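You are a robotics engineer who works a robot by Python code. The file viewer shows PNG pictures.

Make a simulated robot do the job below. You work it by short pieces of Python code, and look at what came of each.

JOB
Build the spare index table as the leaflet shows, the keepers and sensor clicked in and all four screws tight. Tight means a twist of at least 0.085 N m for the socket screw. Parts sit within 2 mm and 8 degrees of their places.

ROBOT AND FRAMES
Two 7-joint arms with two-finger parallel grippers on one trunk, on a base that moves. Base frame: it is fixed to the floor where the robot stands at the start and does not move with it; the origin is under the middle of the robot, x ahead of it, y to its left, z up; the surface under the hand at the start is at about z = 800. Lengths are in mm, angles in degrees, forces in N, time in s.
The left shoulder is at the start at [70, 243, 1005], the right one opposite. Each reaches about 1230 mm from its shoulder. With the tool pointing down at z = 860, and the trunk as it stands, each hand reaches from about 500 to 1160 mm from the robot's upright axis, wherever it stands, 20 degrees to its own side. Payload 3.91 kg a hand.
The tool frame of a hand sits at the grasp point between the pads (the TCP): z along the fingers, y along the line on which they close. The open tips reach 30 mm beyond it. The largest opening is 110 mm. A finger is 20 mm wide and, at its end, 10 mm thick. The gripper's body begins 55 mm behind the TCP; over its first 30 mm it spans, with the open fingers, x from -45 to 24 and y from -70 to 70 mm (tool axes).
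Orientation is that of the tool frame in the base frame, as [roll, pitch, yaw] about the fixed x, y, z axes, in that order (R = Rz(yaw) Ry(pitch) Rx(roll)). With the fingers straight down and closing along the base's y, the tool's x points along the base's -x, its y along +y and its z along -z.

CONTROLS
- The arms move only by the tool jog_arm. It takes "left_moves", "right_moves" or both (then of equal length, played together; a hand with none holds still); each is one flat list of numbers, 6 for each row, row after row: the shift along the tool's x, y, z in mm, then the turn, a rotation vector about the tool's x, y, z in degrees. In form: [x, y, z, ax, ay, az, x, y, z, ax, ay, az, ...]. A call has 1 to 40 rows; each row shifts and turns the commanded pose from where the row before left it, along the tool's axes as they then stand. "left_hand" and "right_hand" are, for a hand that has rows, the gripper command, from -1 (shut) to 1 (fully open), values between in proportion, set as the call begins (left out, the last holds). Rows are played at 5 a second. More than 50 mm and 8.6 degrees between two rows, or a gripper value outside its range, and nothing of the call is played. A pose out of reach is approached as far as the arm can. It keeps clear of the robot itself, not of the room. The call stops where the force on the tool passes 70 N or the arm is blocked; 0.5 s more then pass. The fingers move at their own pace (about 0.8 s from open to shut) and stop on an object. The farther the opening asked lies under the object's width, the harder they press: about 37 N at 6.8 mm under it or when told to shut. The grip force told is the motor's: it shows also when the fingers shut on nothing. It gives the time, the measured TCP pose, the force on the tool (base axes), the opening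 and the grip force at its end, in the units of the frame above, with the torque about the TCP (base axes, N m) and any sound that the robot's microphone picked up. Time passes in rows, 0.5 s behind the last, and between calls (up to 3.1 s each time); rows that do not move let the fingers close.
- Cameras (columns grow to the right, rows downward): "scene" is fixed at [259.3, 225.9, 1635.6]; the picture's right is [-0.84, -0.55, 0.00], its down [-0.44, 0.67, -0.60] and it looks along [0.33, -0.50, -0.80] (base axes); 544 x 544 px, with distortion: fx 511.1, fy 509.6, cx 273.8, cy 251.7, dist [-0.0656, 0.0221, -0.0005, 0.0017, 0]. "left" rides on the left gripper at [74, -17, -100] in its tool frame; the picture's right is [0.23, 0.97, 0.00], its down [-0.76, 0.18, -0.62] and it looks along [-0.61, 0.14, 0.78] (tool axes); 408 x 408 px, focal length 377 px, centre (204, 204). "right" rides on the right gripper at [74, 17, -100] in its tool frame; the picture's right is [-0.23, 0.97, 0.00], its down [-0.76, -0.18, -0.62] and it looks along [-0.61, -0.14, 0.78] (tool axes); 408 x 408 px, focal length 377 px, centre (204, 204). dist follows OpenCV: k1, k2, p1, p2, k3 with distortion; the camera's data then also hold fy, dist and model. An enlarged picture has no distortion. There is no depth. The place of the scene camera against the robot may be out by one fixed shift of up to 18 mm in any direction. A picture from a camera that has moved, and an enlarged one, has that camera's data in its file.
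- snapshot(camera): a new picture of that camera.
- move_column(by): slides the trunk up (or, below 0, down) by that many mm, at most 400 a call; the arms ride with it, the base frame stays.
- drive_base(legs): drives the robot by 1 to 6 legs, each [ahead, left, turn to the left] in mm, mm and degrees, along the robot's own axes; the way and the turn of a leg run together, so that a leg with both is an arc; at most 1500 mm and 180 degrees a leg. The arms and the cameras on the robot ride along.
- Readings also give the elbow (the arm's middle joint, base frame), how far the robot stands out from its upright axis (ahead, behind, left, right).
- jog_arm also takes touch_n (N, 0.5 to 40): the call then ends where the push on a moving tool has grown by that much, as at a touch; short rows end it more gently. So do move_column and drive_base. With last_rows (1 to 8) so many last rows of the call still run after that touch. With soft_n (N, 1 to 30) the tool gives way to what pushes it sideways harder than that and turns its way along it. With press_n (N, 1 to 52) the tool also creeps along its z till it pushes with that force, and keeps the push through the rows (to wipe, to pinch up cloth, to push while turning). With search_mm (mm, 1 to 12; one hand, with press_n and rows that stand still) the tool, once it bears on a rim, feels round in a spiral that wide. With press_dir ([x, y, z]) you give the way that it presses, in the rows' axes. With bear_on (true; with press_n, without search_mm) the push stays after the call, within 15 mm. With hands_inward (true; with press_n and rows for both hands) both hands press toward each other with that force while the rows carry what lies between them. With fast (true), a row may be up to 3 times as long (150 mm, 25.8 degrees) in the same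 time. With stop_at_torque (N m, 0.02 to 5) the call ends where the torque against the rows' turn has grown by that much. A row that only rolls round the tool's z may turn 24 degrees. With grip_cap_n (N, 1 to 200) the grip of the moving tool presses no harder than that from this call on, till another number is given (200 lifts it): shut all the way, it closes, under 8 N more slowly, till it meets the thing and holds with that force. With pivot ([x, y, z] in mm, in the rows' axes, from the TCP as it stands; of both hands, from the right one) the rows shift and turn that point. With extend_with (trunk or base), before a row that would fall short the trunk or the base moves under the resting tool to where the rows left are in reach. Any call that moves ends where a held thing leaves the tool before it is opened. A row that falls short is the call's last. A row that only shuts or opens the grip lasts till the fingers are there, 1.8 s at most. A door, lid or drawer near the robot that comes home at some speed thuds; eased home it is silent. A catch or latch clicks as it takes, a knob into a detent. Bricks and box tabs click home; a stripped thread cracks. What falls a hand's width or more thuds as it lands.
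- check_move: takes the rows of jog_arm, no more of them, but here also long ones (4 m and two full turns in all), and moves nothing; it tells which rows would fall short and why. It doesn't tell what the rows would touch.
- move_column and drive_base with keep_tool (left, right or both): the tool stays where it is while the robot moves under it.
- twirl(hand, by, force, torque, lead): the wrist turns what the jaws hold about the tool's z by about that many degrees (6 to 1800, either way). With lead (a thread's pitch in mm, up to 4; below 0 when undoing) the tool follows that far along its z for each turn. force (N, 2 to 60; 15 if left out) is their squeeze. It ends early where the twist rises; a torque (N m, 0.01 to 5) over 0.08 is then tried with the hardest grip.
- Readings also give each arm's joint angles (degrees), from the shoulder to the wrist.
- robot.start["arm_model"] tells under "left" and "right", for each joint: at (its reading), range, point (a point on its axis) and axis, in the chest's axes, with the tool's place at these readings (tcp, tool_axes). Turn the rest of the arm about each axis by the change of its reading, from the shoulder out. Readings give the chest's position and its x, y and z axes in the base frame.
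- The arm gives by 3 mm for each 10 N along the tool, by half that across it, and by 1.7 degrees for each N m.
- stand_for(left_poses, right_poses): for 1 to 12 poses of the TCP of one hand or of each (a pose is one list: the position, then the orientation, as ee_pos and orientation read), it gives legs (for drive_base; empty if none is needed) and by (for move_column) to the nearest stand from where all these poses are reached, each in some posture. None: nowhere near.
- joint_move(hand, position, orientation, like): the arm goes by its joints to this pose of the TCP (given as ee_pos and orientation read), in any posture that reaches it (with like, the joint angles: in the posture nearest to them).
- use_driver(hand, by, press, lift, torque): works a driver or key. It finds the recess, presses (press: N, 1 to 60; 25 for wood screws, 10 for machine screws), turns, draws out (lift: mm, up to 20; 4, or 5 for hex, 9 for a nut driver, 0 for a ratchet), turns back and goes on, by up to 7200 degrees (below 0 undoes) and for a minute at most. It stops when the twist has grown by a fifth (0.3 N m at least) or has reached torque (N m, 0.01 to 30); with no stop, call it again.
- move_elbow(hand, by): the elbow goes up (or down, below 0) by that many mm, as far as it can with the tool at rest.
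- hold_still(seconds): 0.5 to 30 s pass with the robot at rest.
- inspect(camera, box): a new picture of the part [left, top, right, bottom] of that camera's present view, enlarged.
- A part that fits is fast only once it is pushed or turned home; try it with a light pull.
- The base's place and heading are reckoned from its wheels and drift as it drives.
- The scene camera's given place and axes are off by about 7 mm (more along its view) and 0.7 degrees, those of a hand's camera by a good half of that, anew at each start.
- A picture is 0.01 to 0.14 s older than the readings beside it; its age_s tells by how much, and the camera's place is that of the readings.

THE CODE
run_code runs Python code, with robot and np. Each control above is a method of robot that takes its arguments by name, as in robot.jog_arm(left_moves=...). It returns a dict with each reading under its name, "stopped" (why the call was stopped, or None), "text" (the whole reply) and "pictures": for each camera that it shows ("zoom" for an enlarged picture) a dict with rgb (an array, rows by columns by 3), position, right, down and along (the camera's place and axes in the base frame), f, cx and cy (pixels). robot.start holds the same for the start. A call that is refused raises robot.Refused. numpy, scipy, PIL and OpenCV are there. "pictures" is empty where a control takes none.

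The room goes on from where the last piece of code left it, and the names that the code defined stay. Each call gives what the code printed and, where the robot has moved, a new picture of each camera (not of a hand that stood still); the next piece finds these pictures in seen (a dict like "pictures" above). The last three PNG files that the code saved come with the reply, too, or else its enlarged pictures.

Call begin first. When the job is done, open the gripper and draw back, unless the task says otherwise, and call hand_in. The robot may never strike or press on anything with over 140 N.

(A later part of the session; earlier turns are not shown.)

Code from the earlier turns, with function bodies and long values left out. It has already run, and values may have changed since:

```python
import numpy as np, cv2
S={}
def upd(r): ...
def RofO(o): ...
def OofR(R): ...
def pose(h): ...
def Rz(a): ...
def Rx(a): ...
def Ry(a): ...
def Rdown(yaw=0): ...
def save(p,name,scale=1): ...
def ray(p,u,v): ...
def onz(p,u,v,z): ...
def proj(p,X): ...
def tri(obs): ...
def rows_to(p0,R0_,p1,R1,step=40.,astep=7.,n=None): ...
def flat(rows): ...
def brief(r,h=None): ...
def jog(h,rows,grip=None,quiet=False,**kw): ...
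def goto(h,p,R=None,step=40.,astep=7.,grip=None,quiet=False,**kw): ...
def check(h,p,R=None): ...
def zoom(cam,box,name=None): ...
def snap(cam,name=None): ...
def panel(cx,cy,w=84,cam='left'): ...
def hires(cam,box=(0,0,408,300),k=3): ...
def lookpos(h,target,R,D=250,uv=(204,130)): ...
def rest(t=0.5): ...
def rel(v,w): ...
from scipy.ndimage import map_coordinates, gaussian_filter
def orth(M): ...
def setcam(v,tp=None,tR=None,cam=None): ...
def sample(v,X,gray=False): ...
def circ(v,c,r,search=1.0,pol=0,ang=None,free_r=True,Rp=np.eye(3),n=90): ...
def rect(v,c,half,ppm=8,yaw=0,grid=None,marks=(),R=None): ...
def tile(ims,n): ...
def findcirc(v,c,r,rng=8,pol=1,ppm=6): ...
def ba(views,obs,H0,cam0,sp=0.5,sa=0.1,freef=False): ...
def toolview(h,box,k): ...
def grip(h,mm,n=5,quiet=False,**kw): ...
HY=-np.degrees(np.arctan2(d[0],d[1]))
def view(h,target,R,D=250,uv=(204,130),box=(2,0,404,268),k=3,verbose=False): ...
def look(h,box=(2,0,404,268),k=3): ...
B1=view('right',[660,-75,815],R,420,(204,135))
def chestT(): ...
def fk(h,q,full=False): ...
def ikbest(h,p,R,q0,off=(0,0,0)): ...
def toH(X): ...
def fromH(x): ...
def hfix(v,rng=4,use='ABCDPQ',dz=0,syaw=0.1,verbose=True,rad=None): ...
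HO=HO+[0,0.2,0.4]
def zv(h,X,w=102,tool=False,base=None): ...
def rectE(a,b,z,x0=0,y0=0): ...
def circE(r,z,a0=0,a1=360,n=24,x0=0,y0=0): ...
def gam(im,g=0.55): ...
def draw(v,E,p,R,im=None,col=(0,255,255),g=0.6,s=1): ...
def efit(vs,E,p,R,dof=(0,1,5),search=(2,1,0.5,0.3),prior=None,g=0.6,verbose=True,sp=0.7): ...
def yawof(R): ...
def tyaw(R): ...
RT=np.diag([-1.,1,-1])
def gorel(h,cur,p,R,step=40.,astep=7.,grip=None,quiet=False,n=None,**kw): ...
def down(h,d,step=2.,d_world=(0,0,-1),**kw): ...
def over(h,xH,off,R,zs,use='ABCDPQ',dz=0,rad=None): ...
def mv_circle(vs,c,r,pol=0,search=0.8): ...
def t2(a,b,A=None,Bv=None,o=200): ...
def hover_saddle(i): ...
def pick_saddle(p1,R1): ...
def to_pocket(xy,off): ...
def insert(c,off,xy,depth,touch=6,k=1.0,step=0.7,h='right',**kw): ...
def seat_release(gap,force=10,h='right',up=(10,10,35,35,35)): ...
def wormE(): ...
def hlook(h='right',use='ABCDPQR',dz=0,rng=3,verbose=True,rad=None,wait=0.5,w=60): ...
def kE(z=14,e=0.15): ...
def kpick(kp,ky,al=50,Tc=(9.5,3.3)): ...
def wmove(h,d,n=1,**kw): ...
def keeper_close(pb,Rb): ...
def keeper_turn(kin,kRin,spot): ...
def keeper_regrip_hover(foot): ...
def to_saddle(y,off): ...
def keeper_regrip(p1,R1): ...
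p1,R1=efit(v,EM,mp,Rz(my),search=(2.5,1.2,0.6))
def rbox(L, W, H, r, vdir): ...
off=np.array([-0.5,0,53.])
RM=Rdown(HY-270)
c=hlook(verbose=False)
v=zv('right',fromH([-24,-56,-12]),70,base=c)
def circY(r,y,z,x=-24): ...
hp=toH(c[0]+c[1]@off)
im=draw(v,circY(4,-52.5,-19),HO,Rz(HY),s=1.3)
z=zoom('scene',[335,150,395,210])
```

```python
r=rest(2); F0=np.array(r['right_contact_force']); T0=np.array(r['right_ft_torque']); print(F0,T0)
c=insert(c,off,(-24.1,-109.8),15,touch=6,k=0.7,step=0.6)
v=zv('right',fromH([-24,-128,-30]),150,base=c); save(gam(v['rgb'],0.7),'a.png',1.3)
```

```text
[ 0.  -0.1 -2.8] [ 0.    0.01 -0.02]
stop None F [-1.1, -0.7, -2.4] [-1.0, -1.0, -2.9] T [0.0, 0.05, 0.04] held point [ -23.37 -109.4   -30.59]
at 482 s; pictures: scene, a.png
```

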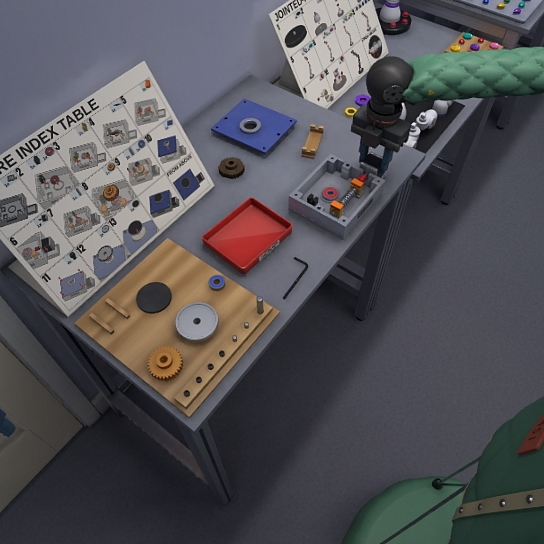

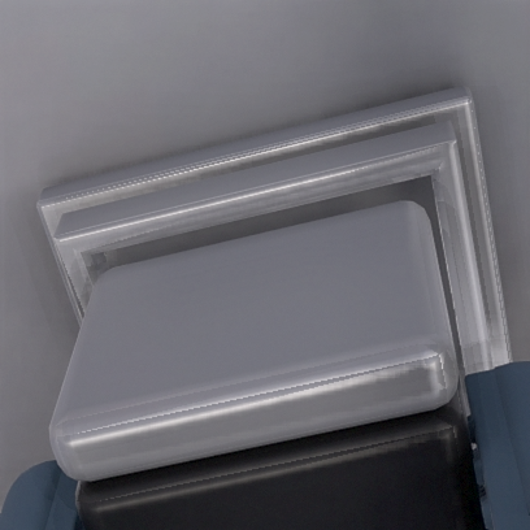

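```python
wmove('right',[0,0,-1.6],n=2,quiet=True)
r=rest(3); F=np.array(r['right_contact_force'])-F0; Tq=np.array(r['right_ft_torque'])-T0
Ts=[np.array(rest(0.5)['right_ft_torque']) for i in range(5)]; Tq=np.mean(Ts+[Tq+T0],0)-T0
Fh=Rz(HY).T@F; Th=Rz(HY).T@Tq; print(Fh,Th)
for z in (-53,-40):  # contact height under the TCP
    print(z,'contact x,y rel. to TCP',(z*Fh[0]-Th[1]*1000)/Fh[2],(Th[0]*1000+z*Fh[1])/Fh[2])
c=hlook(wait=0); print(toH(c[0]+c[1]@off))
z=zoom('scene',[345,155,390,200],'a.png')
```

```text
[ 0.69 -1.36 -0.2 ] [-0.1 -0.  -0. ]
-53 contact x,y rel. to TCP 157.83618246114918 155.90690083608553
-40 contact x,y rel. to TCP 113.18759890931656 244.27264072895915
holes D corr [-0.84 -0.53 -0.19 -0.    0.01 -0.  ] rms 0.01 tcpH [ -23.64 -110.12   20.29] tilt [ 0.    0.32 90.11]
[ -23.83 -109.81  -32.72]
at 488 s; pictures: scene, a.png
```

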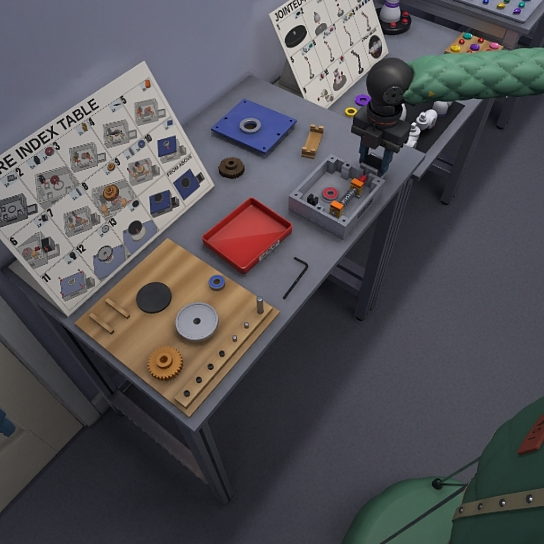

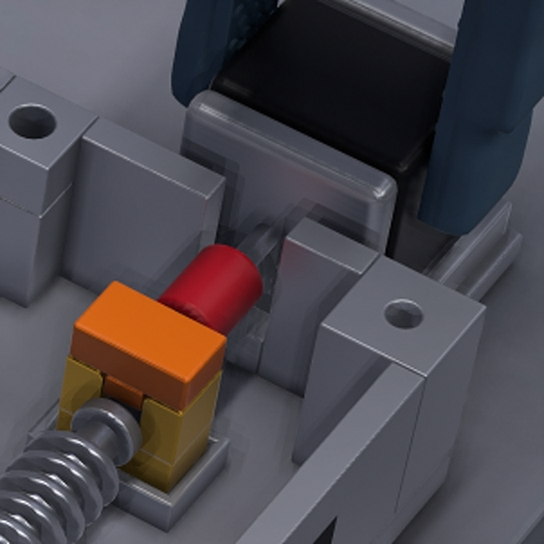

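```python
c=insert(c,off,(-23.8,-110.1),11,touch=8,k=1,step=0.6)
v=zv('right',fromH([-24,-128,-30]),150,base=c); save(gam(v['rgb'],0.7),'a.png',1.3)
```

```text
stop None F [-1.8, 0.4, -2.5] [-1.7, -0.3, -3.1] T [0.0, 0.07, -0.01] held point [ -23.72 -109.99  -37.98]
at 493 s; pictures: scene, right, a.png
```

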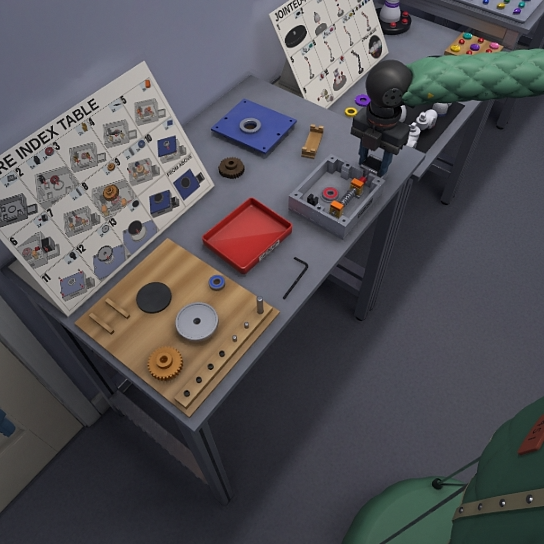

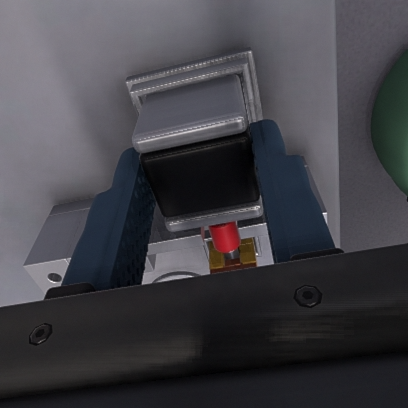

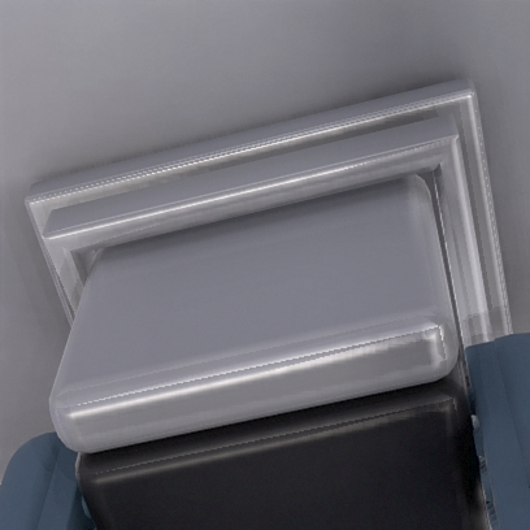

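```python
seat_release(50,force=10)
goto('right',fromH([-24,-80,140]),Rdown(-170),grip=1,quiet=True)
v1=view('right',fromH([-15,-70,-10]),Rdown(HY-90)@Ry(10),260); hfix(v1)
v2=view('right',fromH([-15,-60,-10]),Rdown(HY),260); hfix(v2)
E=rectE(42,48,2,-24,-109)+rectE(42,48,-40,-24,-109)+circY(7,-55,-19)+circY(4,-52.5,-19)
save(draw(v1,E,HO,Rz(HY),g=0.8)[100:700,300:900],'a.png'); save(draw(v2,E,HO,Rz(HY),g=0.8)[50:600,150:950],'b.png')
```

```text
seat None [-1.6, -0.6, -2.6] [ -23.09 -110.35   15.08]
holes AQ corr [ 0.64  0.81  0.21 -0.   -0.03 -0.14] rms 0.22 tcpH [ -6.34 -54.28 120.09]
holes ADQ corr [ 0.06  0.33 -1.42  0.01  0.05 -0.12] rms 0.36 tcpH [-51.32 -50.88 115.56]
at 508 s; pictures: scene, right, a.png, b.png
```

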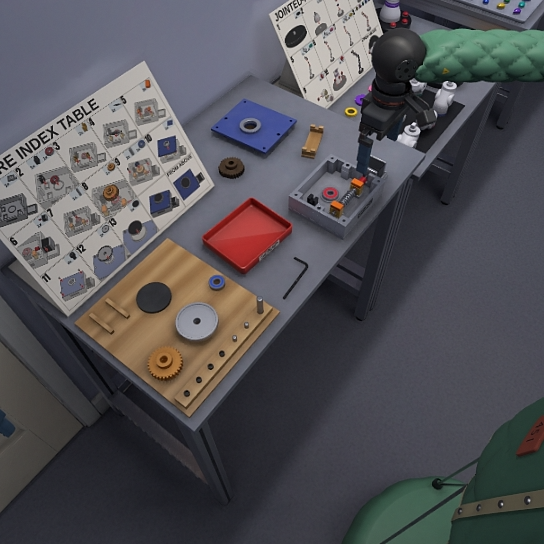

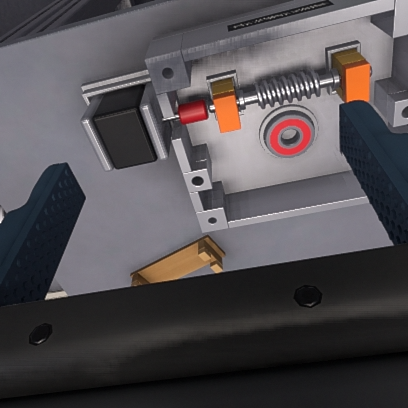

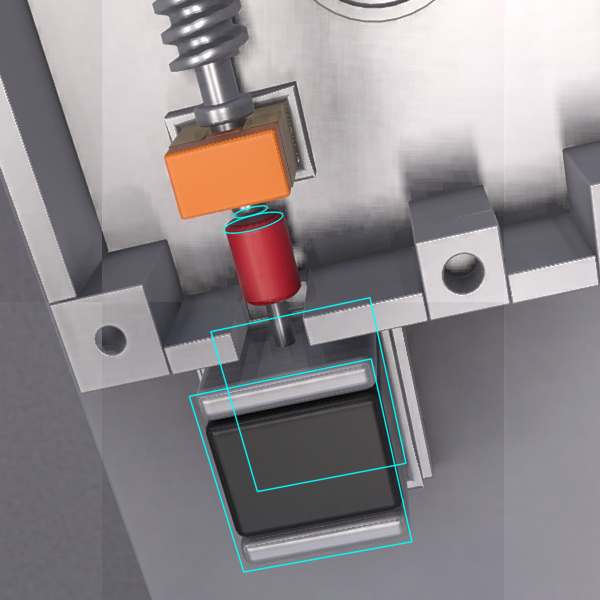

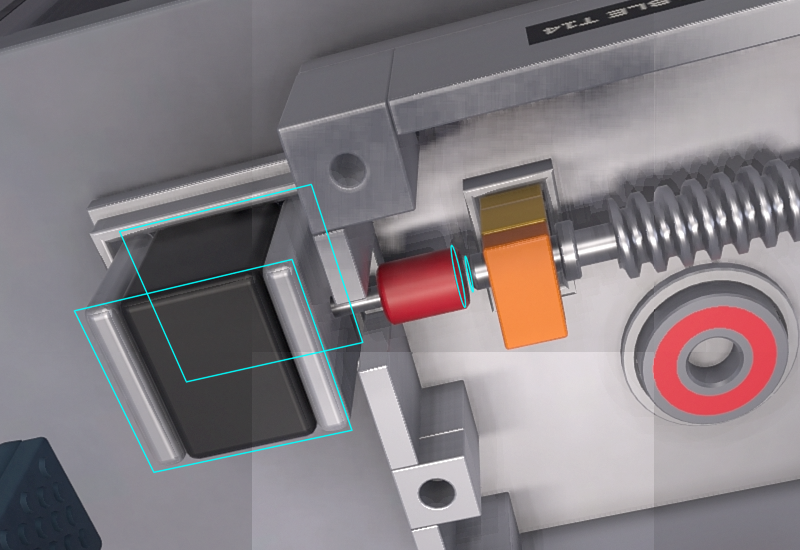

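```python
HY+=0.1
goto('right',[560,-300,1020],Rdown(-40),quiet=True)
Ra_=view('right',[533,-105,830],Rdown(-3),270); print(S['right_joint angles'],Ra_['tp'])
Rb_=view('right',[533,-105,830],Rdown(-150),290); print(S['right_joint angles'],Rb_['tp'])
save(Ra_['rgb'][150:650,100:1100],'a.png'); save(Rb_['rgb'][100:700,100:1100],'b.png')
```

```text
[106.6, 37.4, -97.5, 127.5, -78.6, 84.0, -88.0] [494.4 -92.7 962.9]
[115.5, 34.0, -108.1, 116.2, -72.4, 78.0, 47.0] [581.8 -91.5 981.3]
at 518 s; pictures: scene, right, a.png, b.png
```

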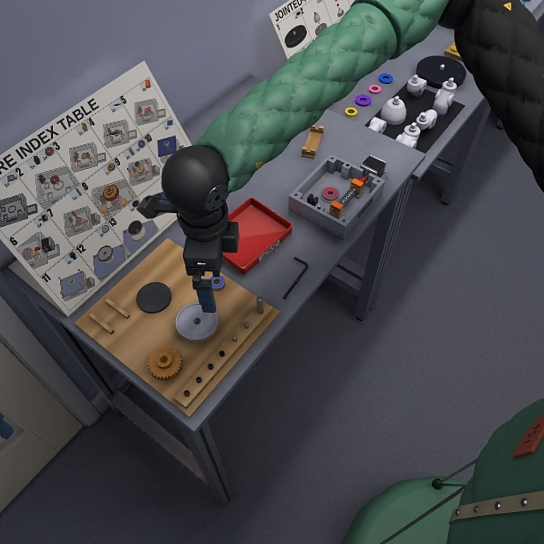

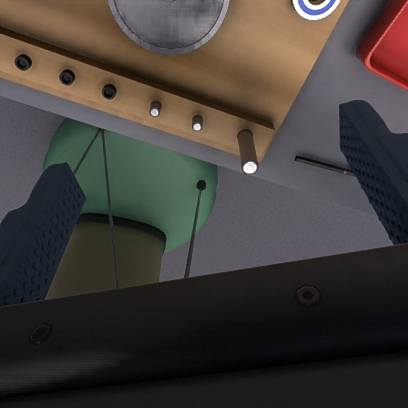

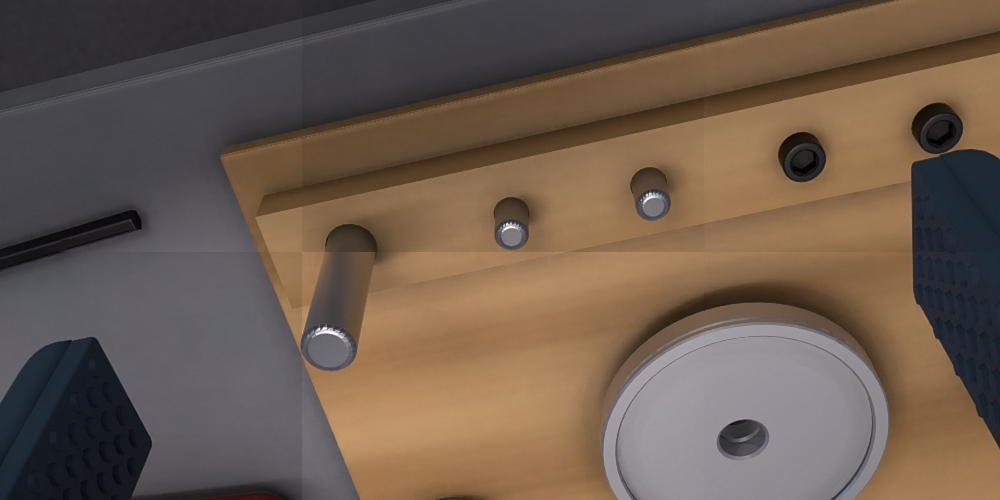

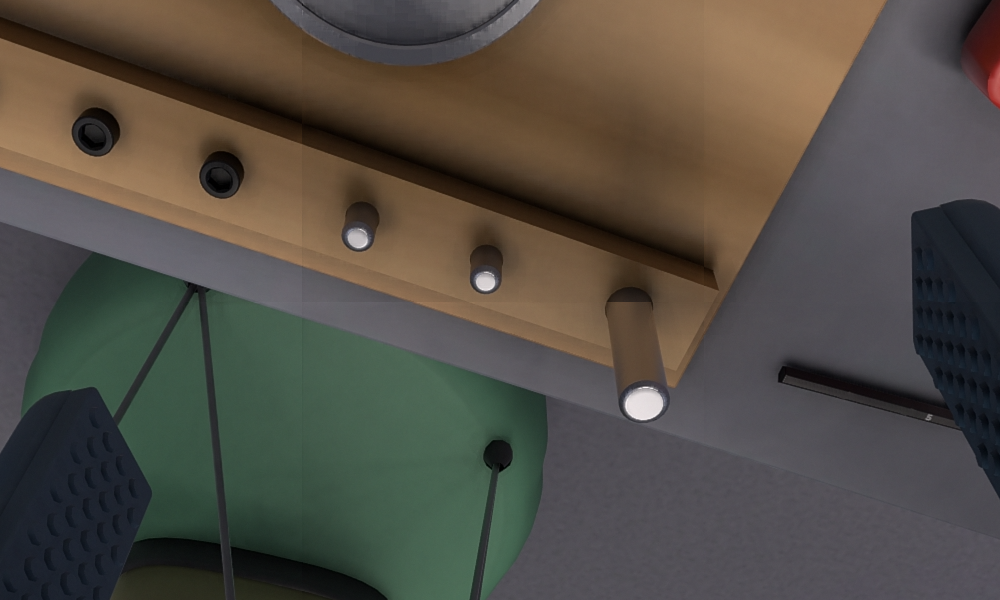

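```python
def t3(a,b): return tri([(Ra_,a[0]+100,a[1]+150),(Rb_,b[0]+100,b[1]+100)])
RK={}
for n,a,b in (('shaft',(328,349),(645,404)),('d1',(511,235),(486,281)),('d2',(653,205),(358,238)),('s1',(803,162),(220,177)),('s2',(939,132),(94,135)),('rackc',(257,216),(677,372)),('rackc2',(293,288),(718,290)),('boardc',(220,154),(675,389))):
    RK[n],e=t3(a,b); print(n,RK[n],e)
print('platter hole',tri([(Ra_,843,589),(B1,609,268)]))
```

```text
shaft [ 530.8  -141.57  865.62] [0.48, 0.48]
d1 [ 533.22 -101.79  831.2 ] [0.47, 0.47]
d2 [535.25 -68.86 831.12] [0.42, 0.42]
s1 [537.87 -33.92 824.54] [0.51, 0.51]
s2 [539.48  -4.02 824.39] [0.35, 0.35]
rackc [ 516.57 -160.52  820.27] [0.08, 0.08]
rackc2 [ 540.18 -162.88  814.08] [0.44, 0.44]
boardc [ 504.09 -166.77  807.52] [0.34, 0.34]
platter hole (array([612.5 , -60.58, 824.87]), [0.4, 0.4])
at 518 s; pictures: none, as the robot has not moved
```

```python
src14=r'''
def cylE(v,p,R,r,z0,z1,arc=True):
    """silhouette lines of an upright cylinder (object frame, z up) as seen in v"""
    c=R.T@(v['position']-p); d=np.hypot(c[0],c[1]); a=np.arctan2(c[1],c[0]); b=np.arccos(r/d)
    return [([r*np.cos(a+s*b),r*np.sin(a+s*b),z0],[r*np.cos(a+s*b),r*np.sin(a+s*b),z1]) for s in (1,-1)],np.degrees(a)
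'''
open('lib.py','a').write(src14); exec(src14)
t=RK['shaft']
goto('right',[t[0],t[1],960],Rdown(0),grip=26/55-1,quiet=True)
goto('right',[t[0],t[1],906],Rdown(0),step=15,quiet=True); rest()
v=zv('right',t-[0,0,18],130)
E,a=cylE(v,t,np.eye(3),6,-42,-2); E+=circE(6,-1,a+100,a+260,10)
p1,R1=efit(v,E,t,np.eye(3),dof=(0,1,3),search=(2,1,.5,.3))
save(draw(v,E+circE(6,-47,a-80,a+80,10),p1,R1,s=1.5),'a.png')
```

```text
fit dx [-0.38  0.01  0.    0.75  0.    0.  ] inl 0.87 p [ 530.42 -141.56  865.62] o [0.75 0.   0.  ]
at 525 s; pictures: scene, right, a.png
```

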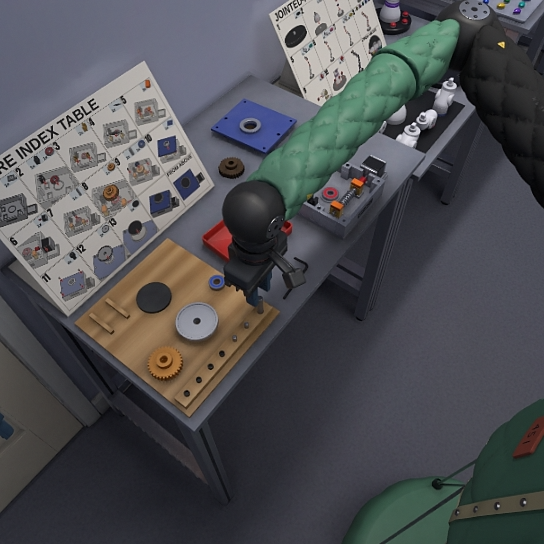

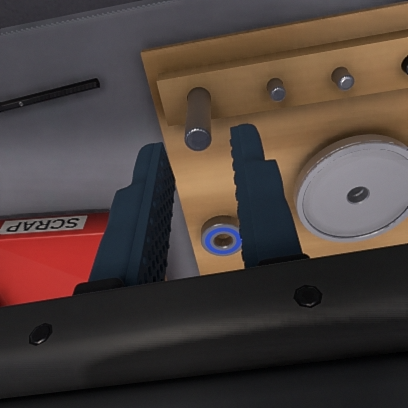

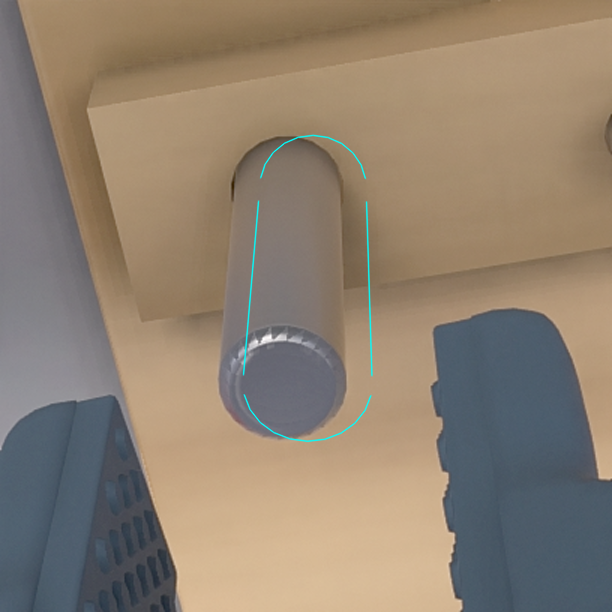

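```python
src15=r'''
def coarse(v,E,p,R,rng=4,st=0.3,ax=(0,1),g=0.6):
    P=[];T=[]
    for a,b in E:
        a=np.array(a,float);b=np.array(b,float);L=np.linalg.norm(b-a); n=max(1,int(L/1.0))
        for t in (np.arange(n)+.5)/n: P.append(a+(b-a)*t); T.append((b-a)/L)
    X=np.array(P)@R.T+p; uv=proj(v,X); t=proj(v,X+np.array(T)@R.T*0.1)-uv; t/=np.linalg.norm(t,axis=1)[:,None]
    ppm=v['f']/((X.mean(0)-v['position'])@v['along']); s=max(1,0.15*ppm)
    im=gaussian_filter(gam(v['rgb'],g).astype(np.float32),(s,s,0)); gy,gx=np.gradient(im,axis=(0,1)); best=(-1,None)
    for a in np.arange(-rng,rng+.01,st):
        for b in np.arange(-rng,rng+.01,st):
            d=R[:,ax[0]]*a+R[:,ax[1]]*b; q=proj(v,X+d).astype(int); ok=(q[:,0]>=0)&(q[:,1]>=0)&(q[:,0]<im.shape[1])&(q[:,1]<im.shape[0]); q=q[ok]
            G=np.linalg.norm(-gx[q[:,1],q[:,0]]*t[ok,1:2]+gy[q[:,1],q[:,0]]*t[ok,0:1],axis=1)
            sc=np.minimum(G,4).sum()
            if sc>best[0]: best=(sc,d)
    return np.array(p,float)+best[1]
def cfit(v,E,p,R,rng=4,dof=(0,1,5),**kw):
    p2=coarse(v,E,np.array(p,float),R,rng); return efit(v,E,p2,R,dof=dof,search=(0.8,0.5,0.3),**kw)
'''
open('lib.py','a').write(src15); exec(src15)
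p1,R1=cfit(v,E,t,np.eye(3),dof=(0,1))
im0=draw(v,E,p1,R1,s=1)
r=goto('right',[p1[0],p1[1],874],Rdown(0),step=6,touch_n=4); rest()
v=zv('right',t-[0,0,18],130)
E,a=cylE(v,p1,np.eye(3),6,-42,-2); E+=circE(6,-1,a+100,a+260,10)
p2,R2=cfit(v,E,p1,np.eye(3),dof=(0,1),rng=3); print(pose('right')[0]-p2)
save(np.hstack([im0,draw(v,E,p2,R2,s=1)]),'a.png')
```

```text
fit dx [-0.12 -0.01  0.    0.    0.    0.  ] inl 0.98 p [ 529.69 -143.78  865.62] o [0. 0. 0.]
right: p=[ 529.7 -142.9  874.8] o=[179.8  -0.1 179.9] F=[0.9 0.2 0.1] T=[0.01 0.02 0.  ] gap=26.1 g=0.0 t= 526.4   {"right joints allow a turn about the tool's z of": [270.0, -70.0]}
fit dx [-0.22  0.09  0.    0.    0.    0.  ] inl 0.92 p [ 529.77 -142.19  865.62] o [0. 0. 0.]
[-0.07 -0.71  9.28]
at 527 s; pictures: scene, right, a.png
```

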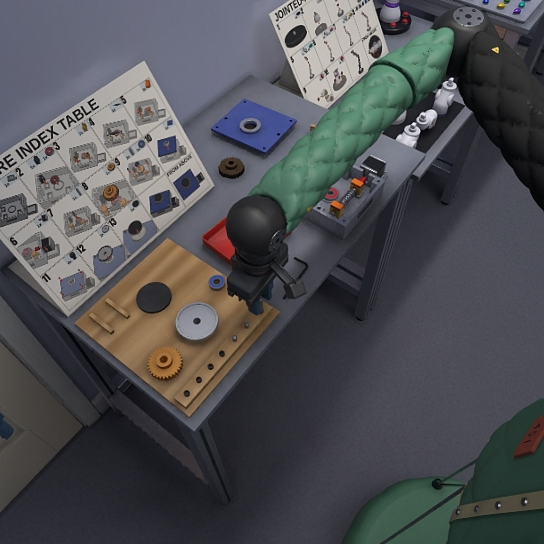

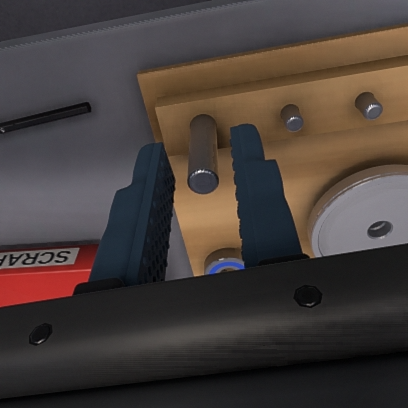

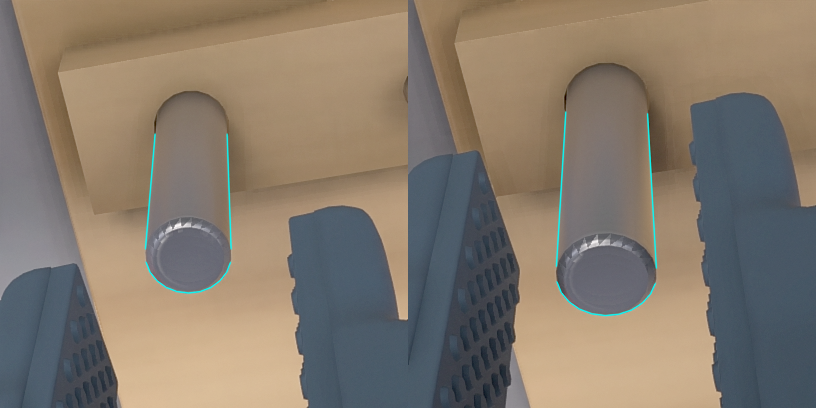

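```python
wmove('right',[0,0.6,0],quiet=True)
grip('right',0,n=4); tp,tR=pose('right'); zt=tp[2]-t[2]
r=wmove('right',[0,0,18],n=9,touch_n=10); r=wmove('right',[0,0,70],n=3); rest()
v=zv('right',[0,0,zt+26],140,tool=True)
pt=np.array([0,0,zt]); E,a=cylE(v,pt,RT,6,-55,-24); E+=circE(6,-1,a+120,a+240,10)
p2,R2=efit(v,E,pt,RT,dof=(0,1,3))
Eb=circE(6,-57,a-80,a+80,10)
save(draw(v,E+Eb,p2,R2,s=1.8),'a.png'); print(zt)
```

```text
right: p=[ 531.2 -142.7  874.3] o=[179.9  -0.2 179.9] F=[ 0.8 -0.5 -0.1] T=[0.01 0.04 0.02] gap=10.6 g=36.2 t= 528.5   {"right joints allow a turn about the tool's z of": [270.0, -70.0]}
right: p=[ 531.1 -142.3  891.7] o=[179.9  -0.2 179.9] F=[-0.1  0.3 -0.7] T=[ 0.01 -0.04  0.  ] gap=10.6 g=37.3 t= 530.8   {"right joints allow a turn about the tool's z of": [270.0, -70.0]}
right: p=[ 530.9 -142.   962.4] o=[179.9  -0.1 179.8] F=[ 0.2  0.5 -1. ] T=[-0.01 -0.01 -0.02] gap=10.6 g=37.2 t= 531.8   {"right joints allow a turn about the tool's z of": [290.0, -70.0]}
fit dx [-0.27 -0.08  0.    0.06  0.    0.  ] inl 0.91 p [ 0.27 -0.08  8.68] o [-179.94    0.   -180.  ]
8.681601725997893
at 532 s; pictures: scene, right, a.png
```

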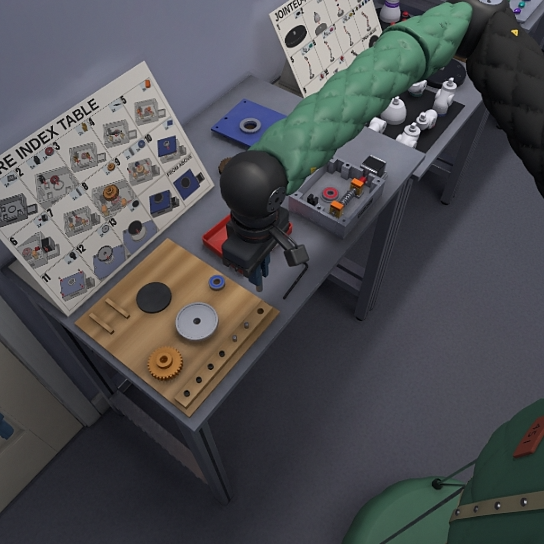

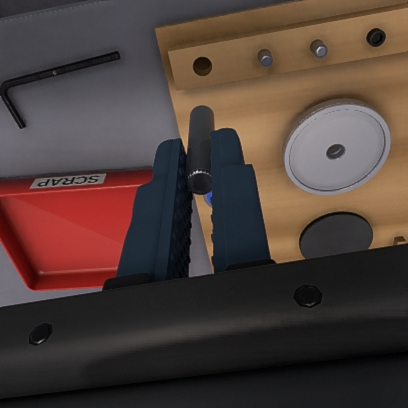

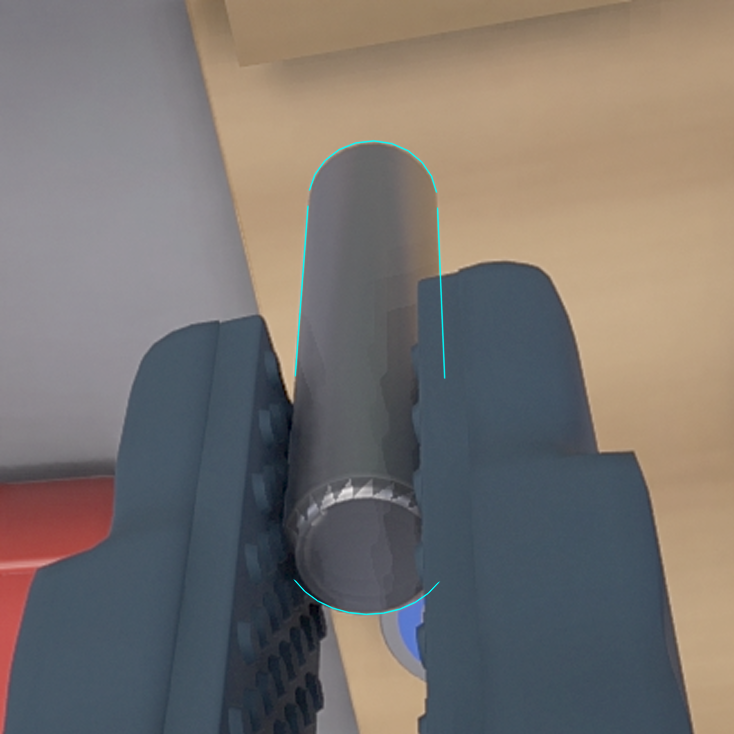

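```python
off=np.array([0.25,-0.05,66.7]); RH=Rdown(HY)
goto('right',[560,-350,990],RH,quiet=True)
c=over('right',(15.9,0),off,RH,(40,0,-22))
v=zv('right',fromH([16,0,-24]),90,base=c)
im=draw(v,circE(7,0)+circE(15,0),fromH([15.9,0,-26.1]),Rz(HY),s=1.3); draw(v,circE(6,-1),c[0]+c[1]@off,c[1],im,(255,255,0),s=1.3)
save(np.hstack([draw(v,[],p1,R1,s=1.3),im]),'a.png')
```

```text
held point at [15.44  1.25 39.47] tilt [ 0.14 -0.06  0.11] corr [ 0.06 -0.14 -0.11]
held point at [15.87  0.61 -0.34] tilt [ 0.18 -0.14  0.15] corr [-0.55 -0.96 -0.81]
held point at [ 15.34  -0.09 -21.6 ] tilt [-0.15  0.39 -0.41] corr [ 1.2   0.06 -0.58]
at 541 s; pictures: scene, right, a.png
```

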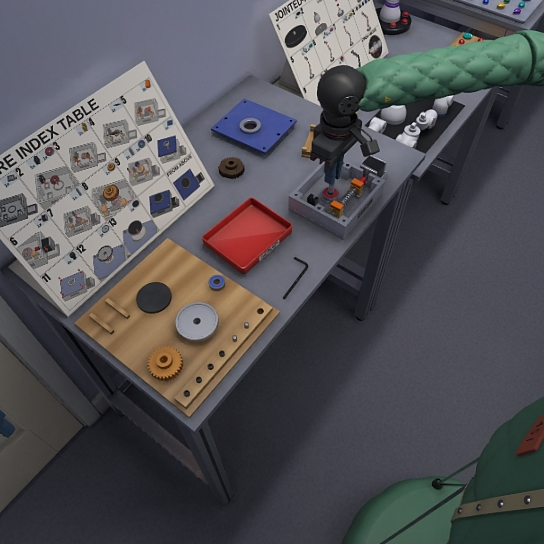

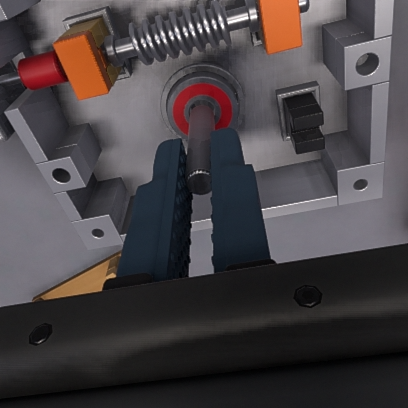

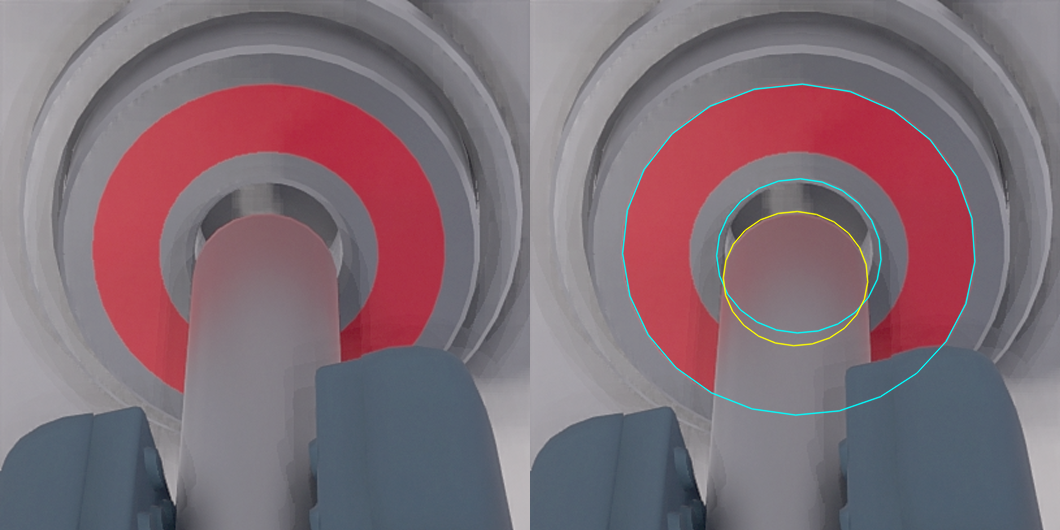

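```python
c=insert(c,off,(15.9,0),19,touch=6,k=0.7,step=0.7)
v=zv('right',fromH([16,0,-24]),90,base=c); save(gam(v['rgb'],0.7),'a.png')
```

```text
stop None F [1.0, 0.0, 1.9] [-0.7, -0.7, 1.9] T [0.01, 0.01, -0.02] held point [ 16.03  -0.12 -36.31]
at 547 s; pictures: scene, right, a.png
```

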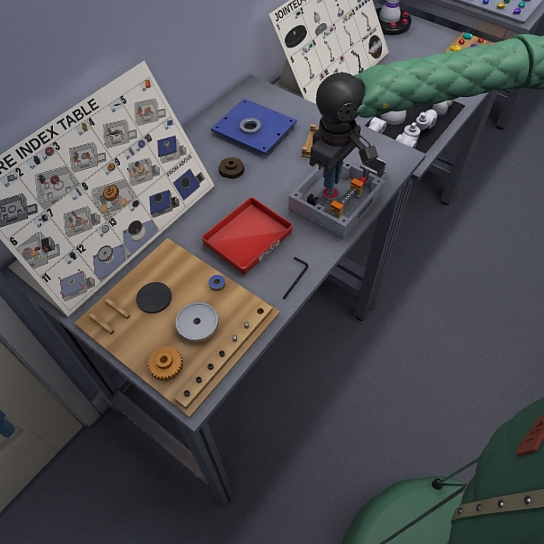

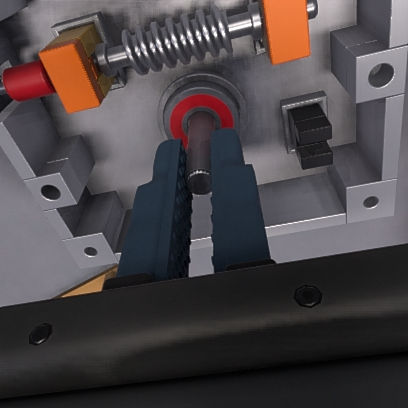

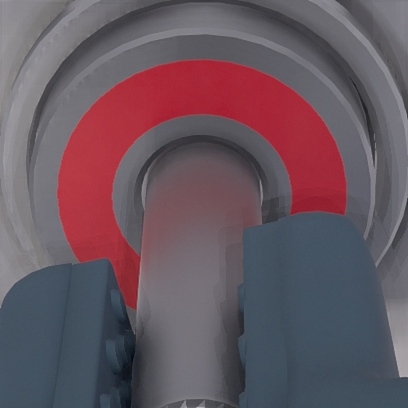

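```python
seat_release(22,force=6)
goto('right',[600,-200,1000],Rdown(-10),grip=1,quiet=True)
G1=view('right',[611,20,825],Rdown(0)@Ry(-5),250); G2=view('right',[611,20,825],Rdown(-120),250)
save(np.hstack([G1['rgb'][130:650,380:950],G2['rgb'][130:650,330:900]]),'a.png')
```

```text
seat None [0.8, 0.5, 2.0] [14.91  0.63 30.08]
at 563 s; pictures: scene, right, a.png
```

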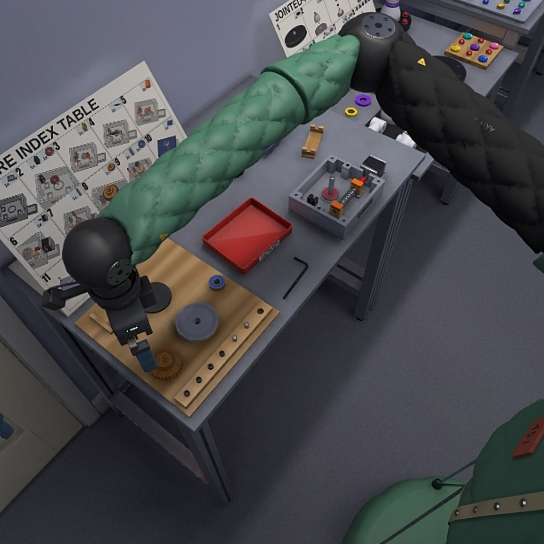

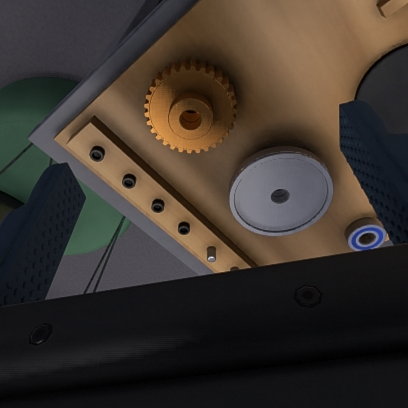

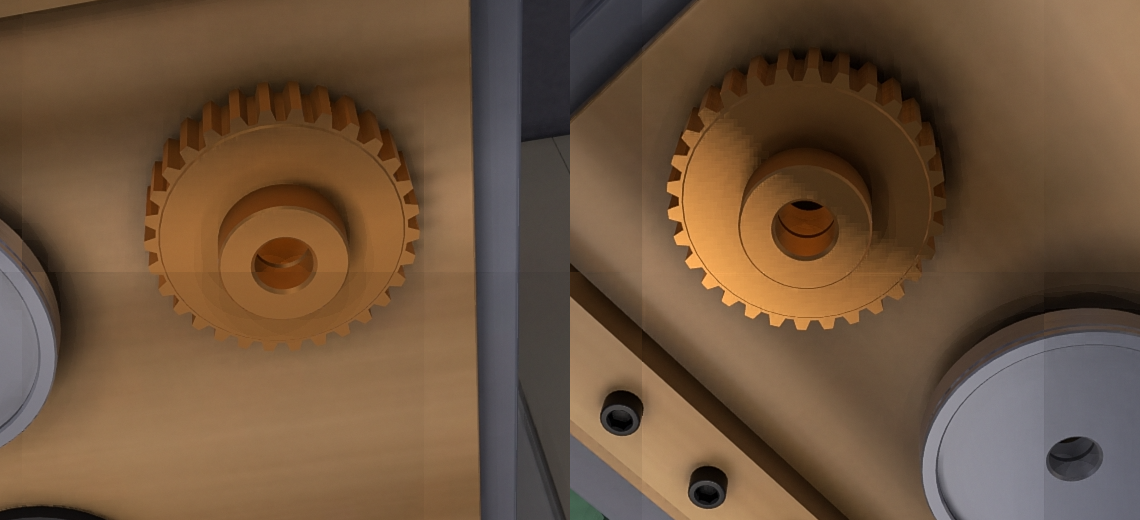

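```python
hub,e=tri([(G1,380+284,130+264),(G2,330+805-570,130+229)]); print(hub,e)
rim,e=tri([(G1,380+282,130+232),(G2,330+807-570,130+198)]); print(rim,e)
for vv in (G1,G2):
    print(circ(vv,hub,14,1.5,ang=None),circ(vv,hub,7,1.0))
ims=[rect(vv,[hub[0],hub[1],rim[2]],36,8,grid=5) for vv in (G1,G2)]
save(tile(ims,2),'a.png')
for n,(u,v_) in dict(s3=(157*3-6,206*3),s4=(129*3-6,181*3),s5=(97*3-6,154*3),s2=(184*3-6,229*3)).items(): print(n,onz(G2,u,v_,824.5))
```

```text
[610.1   31.92 831.37] [0.04, 0.04]
[610.61  32.26 817.61] [0.2, 0.2]
(array([610.67,  31.82, 831.37]), np.float64(13.434763585647241), 0.9444444444444444) (array([610.69,  31.81, 831.37]), np.float64(7.051091424125971), 0.9111111111111111)
(array([610.2 ,  31.96, 831.37]), np.float64(13.920431730490447), 0.5) (array([609.83,  31.69, 831.37]), np.float64(7.0467945139147625), 0.7333333333333333)
s3 [538.81  -3.65 824.5 ]
s4 [541.24  25.94 824.5 ]
s5 [542.72  55.6  824.5 ]
s2 [537.06 -34.43 824.5 ]
at 563 s; pictures: a.png
```

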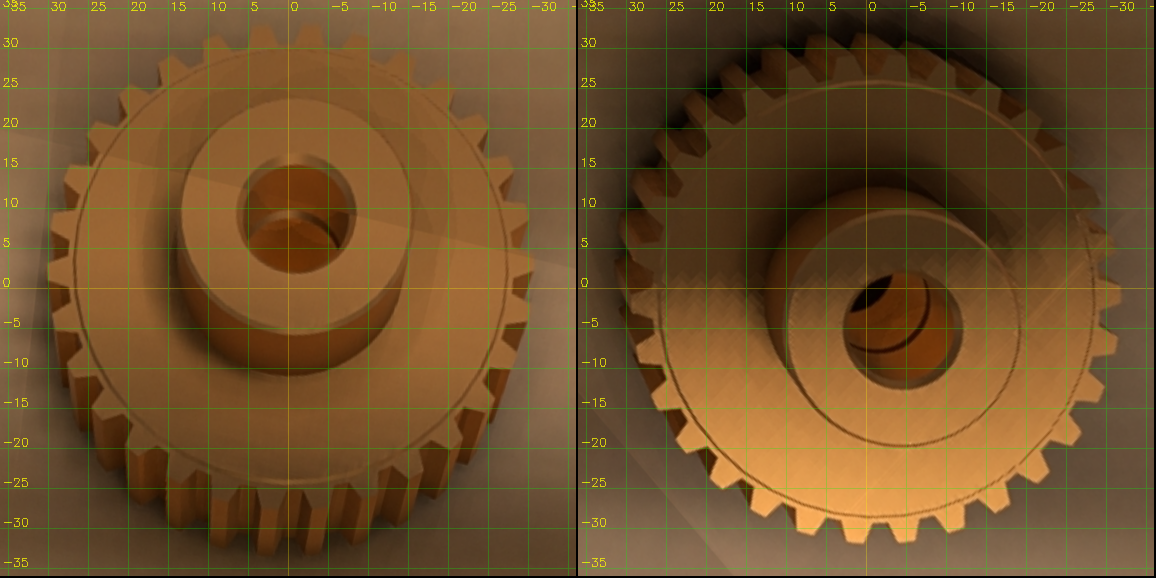

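```python
hub=np.array([610.3,31.8,831.3])
goto('right',[hub[0],hub[1],930],Rdown(0),grip=42/55-1,quiet=True)
goto('right',[hub[0],hub[1],872],Rdown(0),step=15,quiet=True); rest()
EH=circE(7,0)+circE(13.5,0)
v=zv('right',hub,110); p1,R1=cfit(v,EH,hub,np.eye(3),dof=(0,1)); im0=draw(v,EH,p1,R1)
r=goto('right',[p1[0],p1[1],853.5],Rdown(0),step=4,touch_n=4)
grip('right',0,n=4); zt=pose('right')[0][2]-hub[2]
wmove('right',[0,0,12],n=3,quiet=True); wmove('right',[0,0,90],n=4); rest()
v=zv('right',[0,0,zt],110,tool=True); p2,R2=cfit(v,circE(7,0),np.array([0,0,zt]),RT,dof=(0,1),rng=2.5)
save(np.hstack([im0,draw(v,EH,p2,R2)]),'a.png')
```

```text
fit dx [ 0.13 -0.35  0.    0.    0.    0.  ] inl 0.55 p [612.13  31.35 831.3 ] o [0. 0. 0.]
right: p=[611.6  31.1 852.1] o=[-180.     0.3 -179.7] F=[-0.5  0.3 -0.2] T=[-0.01  0.04 -0.02] gap=41.9 g=0.0 t= 569.5   {"right joints allow a turn about the tool's z of": [270.0, -70.0]}
right: p=[611.4  31.1 852.1] o=[-179.9    0.1 -179.5] F=[ 0.1 -0.6 -0.2] T=[ 0.04 -0.02 -0.01] gap=27.0 g=37.6 t= 571.1   {"right joints allow a turn about the tool's z of": [270.0, -70.0]}
right: p=[610.7  29.9 953.4] o=[-179.9    0.1 -179.5] F=[ 0.3 -0.2 -3.2] T=[-0.03 -0.04  0.03] gap=27.0 g=37.3 t= 573.3   {"right joints allow a turn about the tool's z of": [300.0, -70.0]}
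fit dx [-0.21 -0.03  0.    0.    0.    0.  ] inl 0.98 p [ 0.61 -0.13 20.8 ] o [180.   0. 180.]
at 574 s; pictures: scene, right, a.png
```

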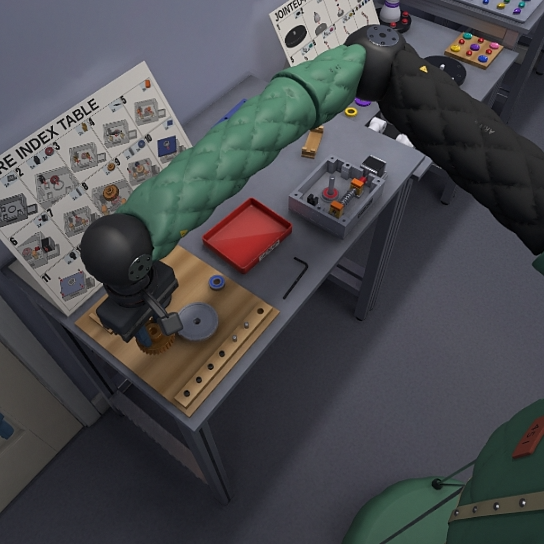

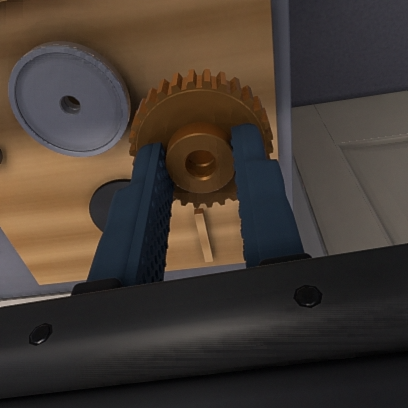

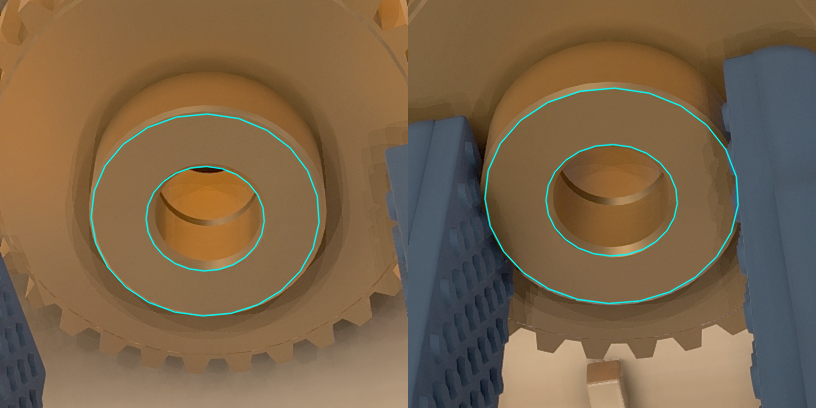

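```python
off=np.array([0.6,-0.1,44.8])
goto('right',[620,-250,1000],RH,quiet=True)
def shaft_top(h='right',pos=(62,0,110),ztop=22,use='ABCDPQ',dz=0,rad=None,c0=(16,0)):
    goto(h,fromH(pos),RH,quiet=True); c=hlook(use=use,dz=dz,rad=rad)
    X=fromH([c0[0],c0[1],ztop]); v=zv(h,X-[0,0,10],100,base=c)
    E,a=cylE(v,X,np.eye(3),6,-12,-2); E+=circE(6,-1,a+100,a+260,10)+circE(5,0,a-80,a+80,10)
    p,R=cfit(v,E,X,np.eye(3),dof=(0,1),rng=3,verbose=False); print('shaft top',toH(p)); return toH(p),draw(v,E,p,R)
st,im=shaft_top(); save(im,'a.png')
```

```text
holes DQ corr [ 0.17  0.38  0.38 -0.01  0.01  0.1 ] rms 0.27 tcpH [ 60.18   3.58 109.86] tilt [-0.01 -0.59  0.11]
shaft top [15.83 -0.39 22.  ]
at 579 s; pictures: scene, right, a.png
```

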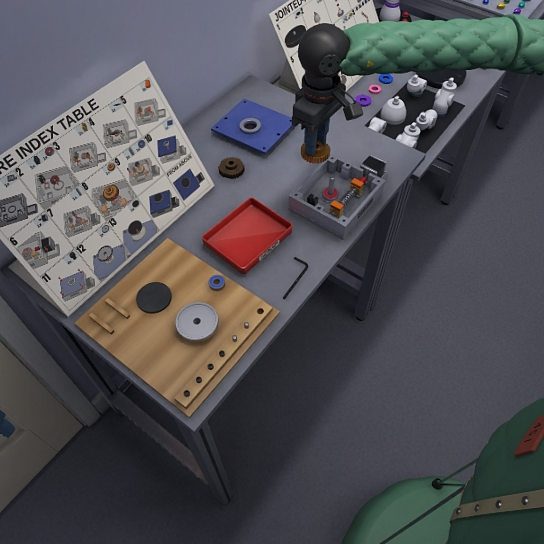

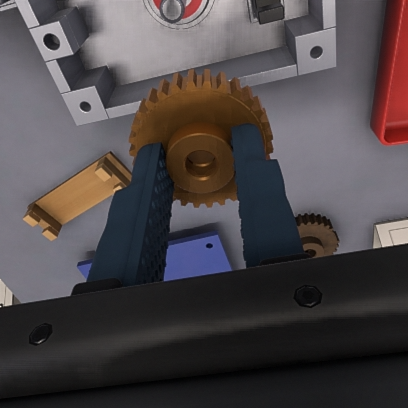

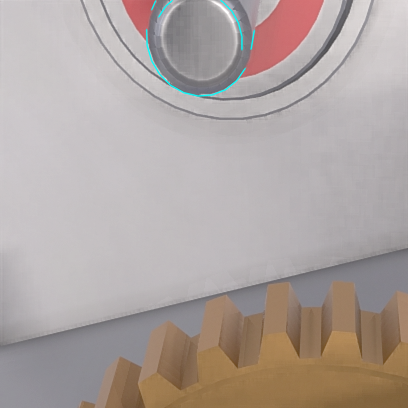

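```python
c=over('right',(15.9,-0.3),off,RH,(45,26),use='ABCDPQ')
c=insert(c,off,(15.9,-0.3),25,touch=5,k=0.7,step=0.8,use='ABCDPQ')
```

```text
held point at [16.68  0.04 46.07] tilt [-0.09  0.49 -0.13] corr [ 0.73 -0.67 -1.11]
held point at [16.51 -0.36 24.94] tilt [ 0.24  0.16 -0.1 ] corr [-1.03  0.28 -0.64]
NO STOP None F [0.0, 0.5, -3.7] [-0.1, 0.0, -3.4] T [0.02, 0.03, -0.04] held point [15.89  0.57 -1.07]
at 589 s; pictures: scene, right, 1015_zoom.png, 1016_zoom.png, 1017_zoom.png
```

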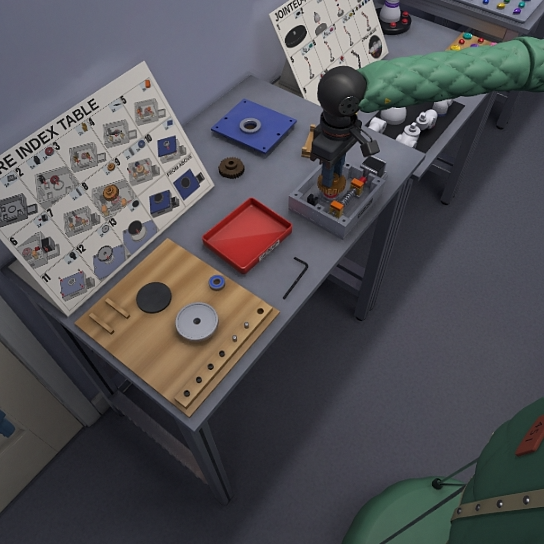

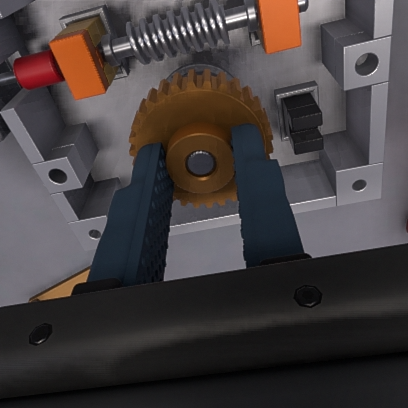

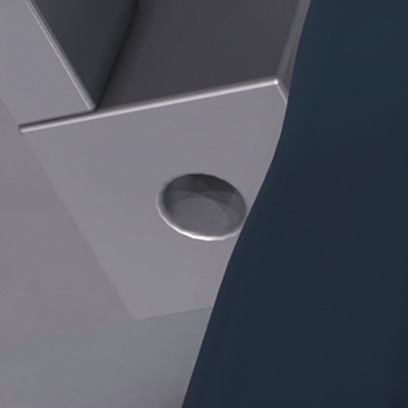

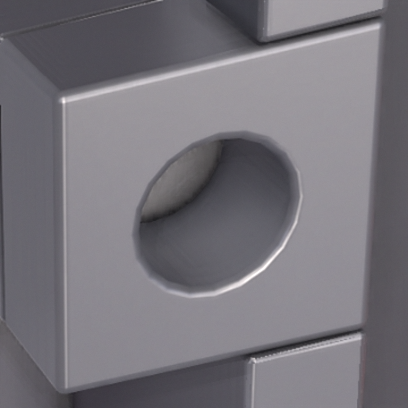

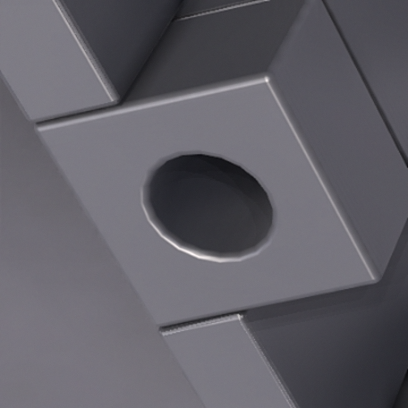

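```python
hlook.__defaults__=('right','ABCDPQ',0,3,True,None,0.5,60)
c=insert(c,off,(16.1,0),29,touch=5,k=0.7,step=0.8)
v=zv('right',fromH([5,0,-12]),170,base=c); save(gam(v['rgb'],0.7),'a.png',1.3)
```

```text
stop None F [0.1, -0.1, -1.2] [-0.2, -0.1, -2.0] T [-0.02, -0.02, 0.01] held point [ 16.46  -0.21 -26.17]
at 598 s; pictures: scene, right, a.png
```

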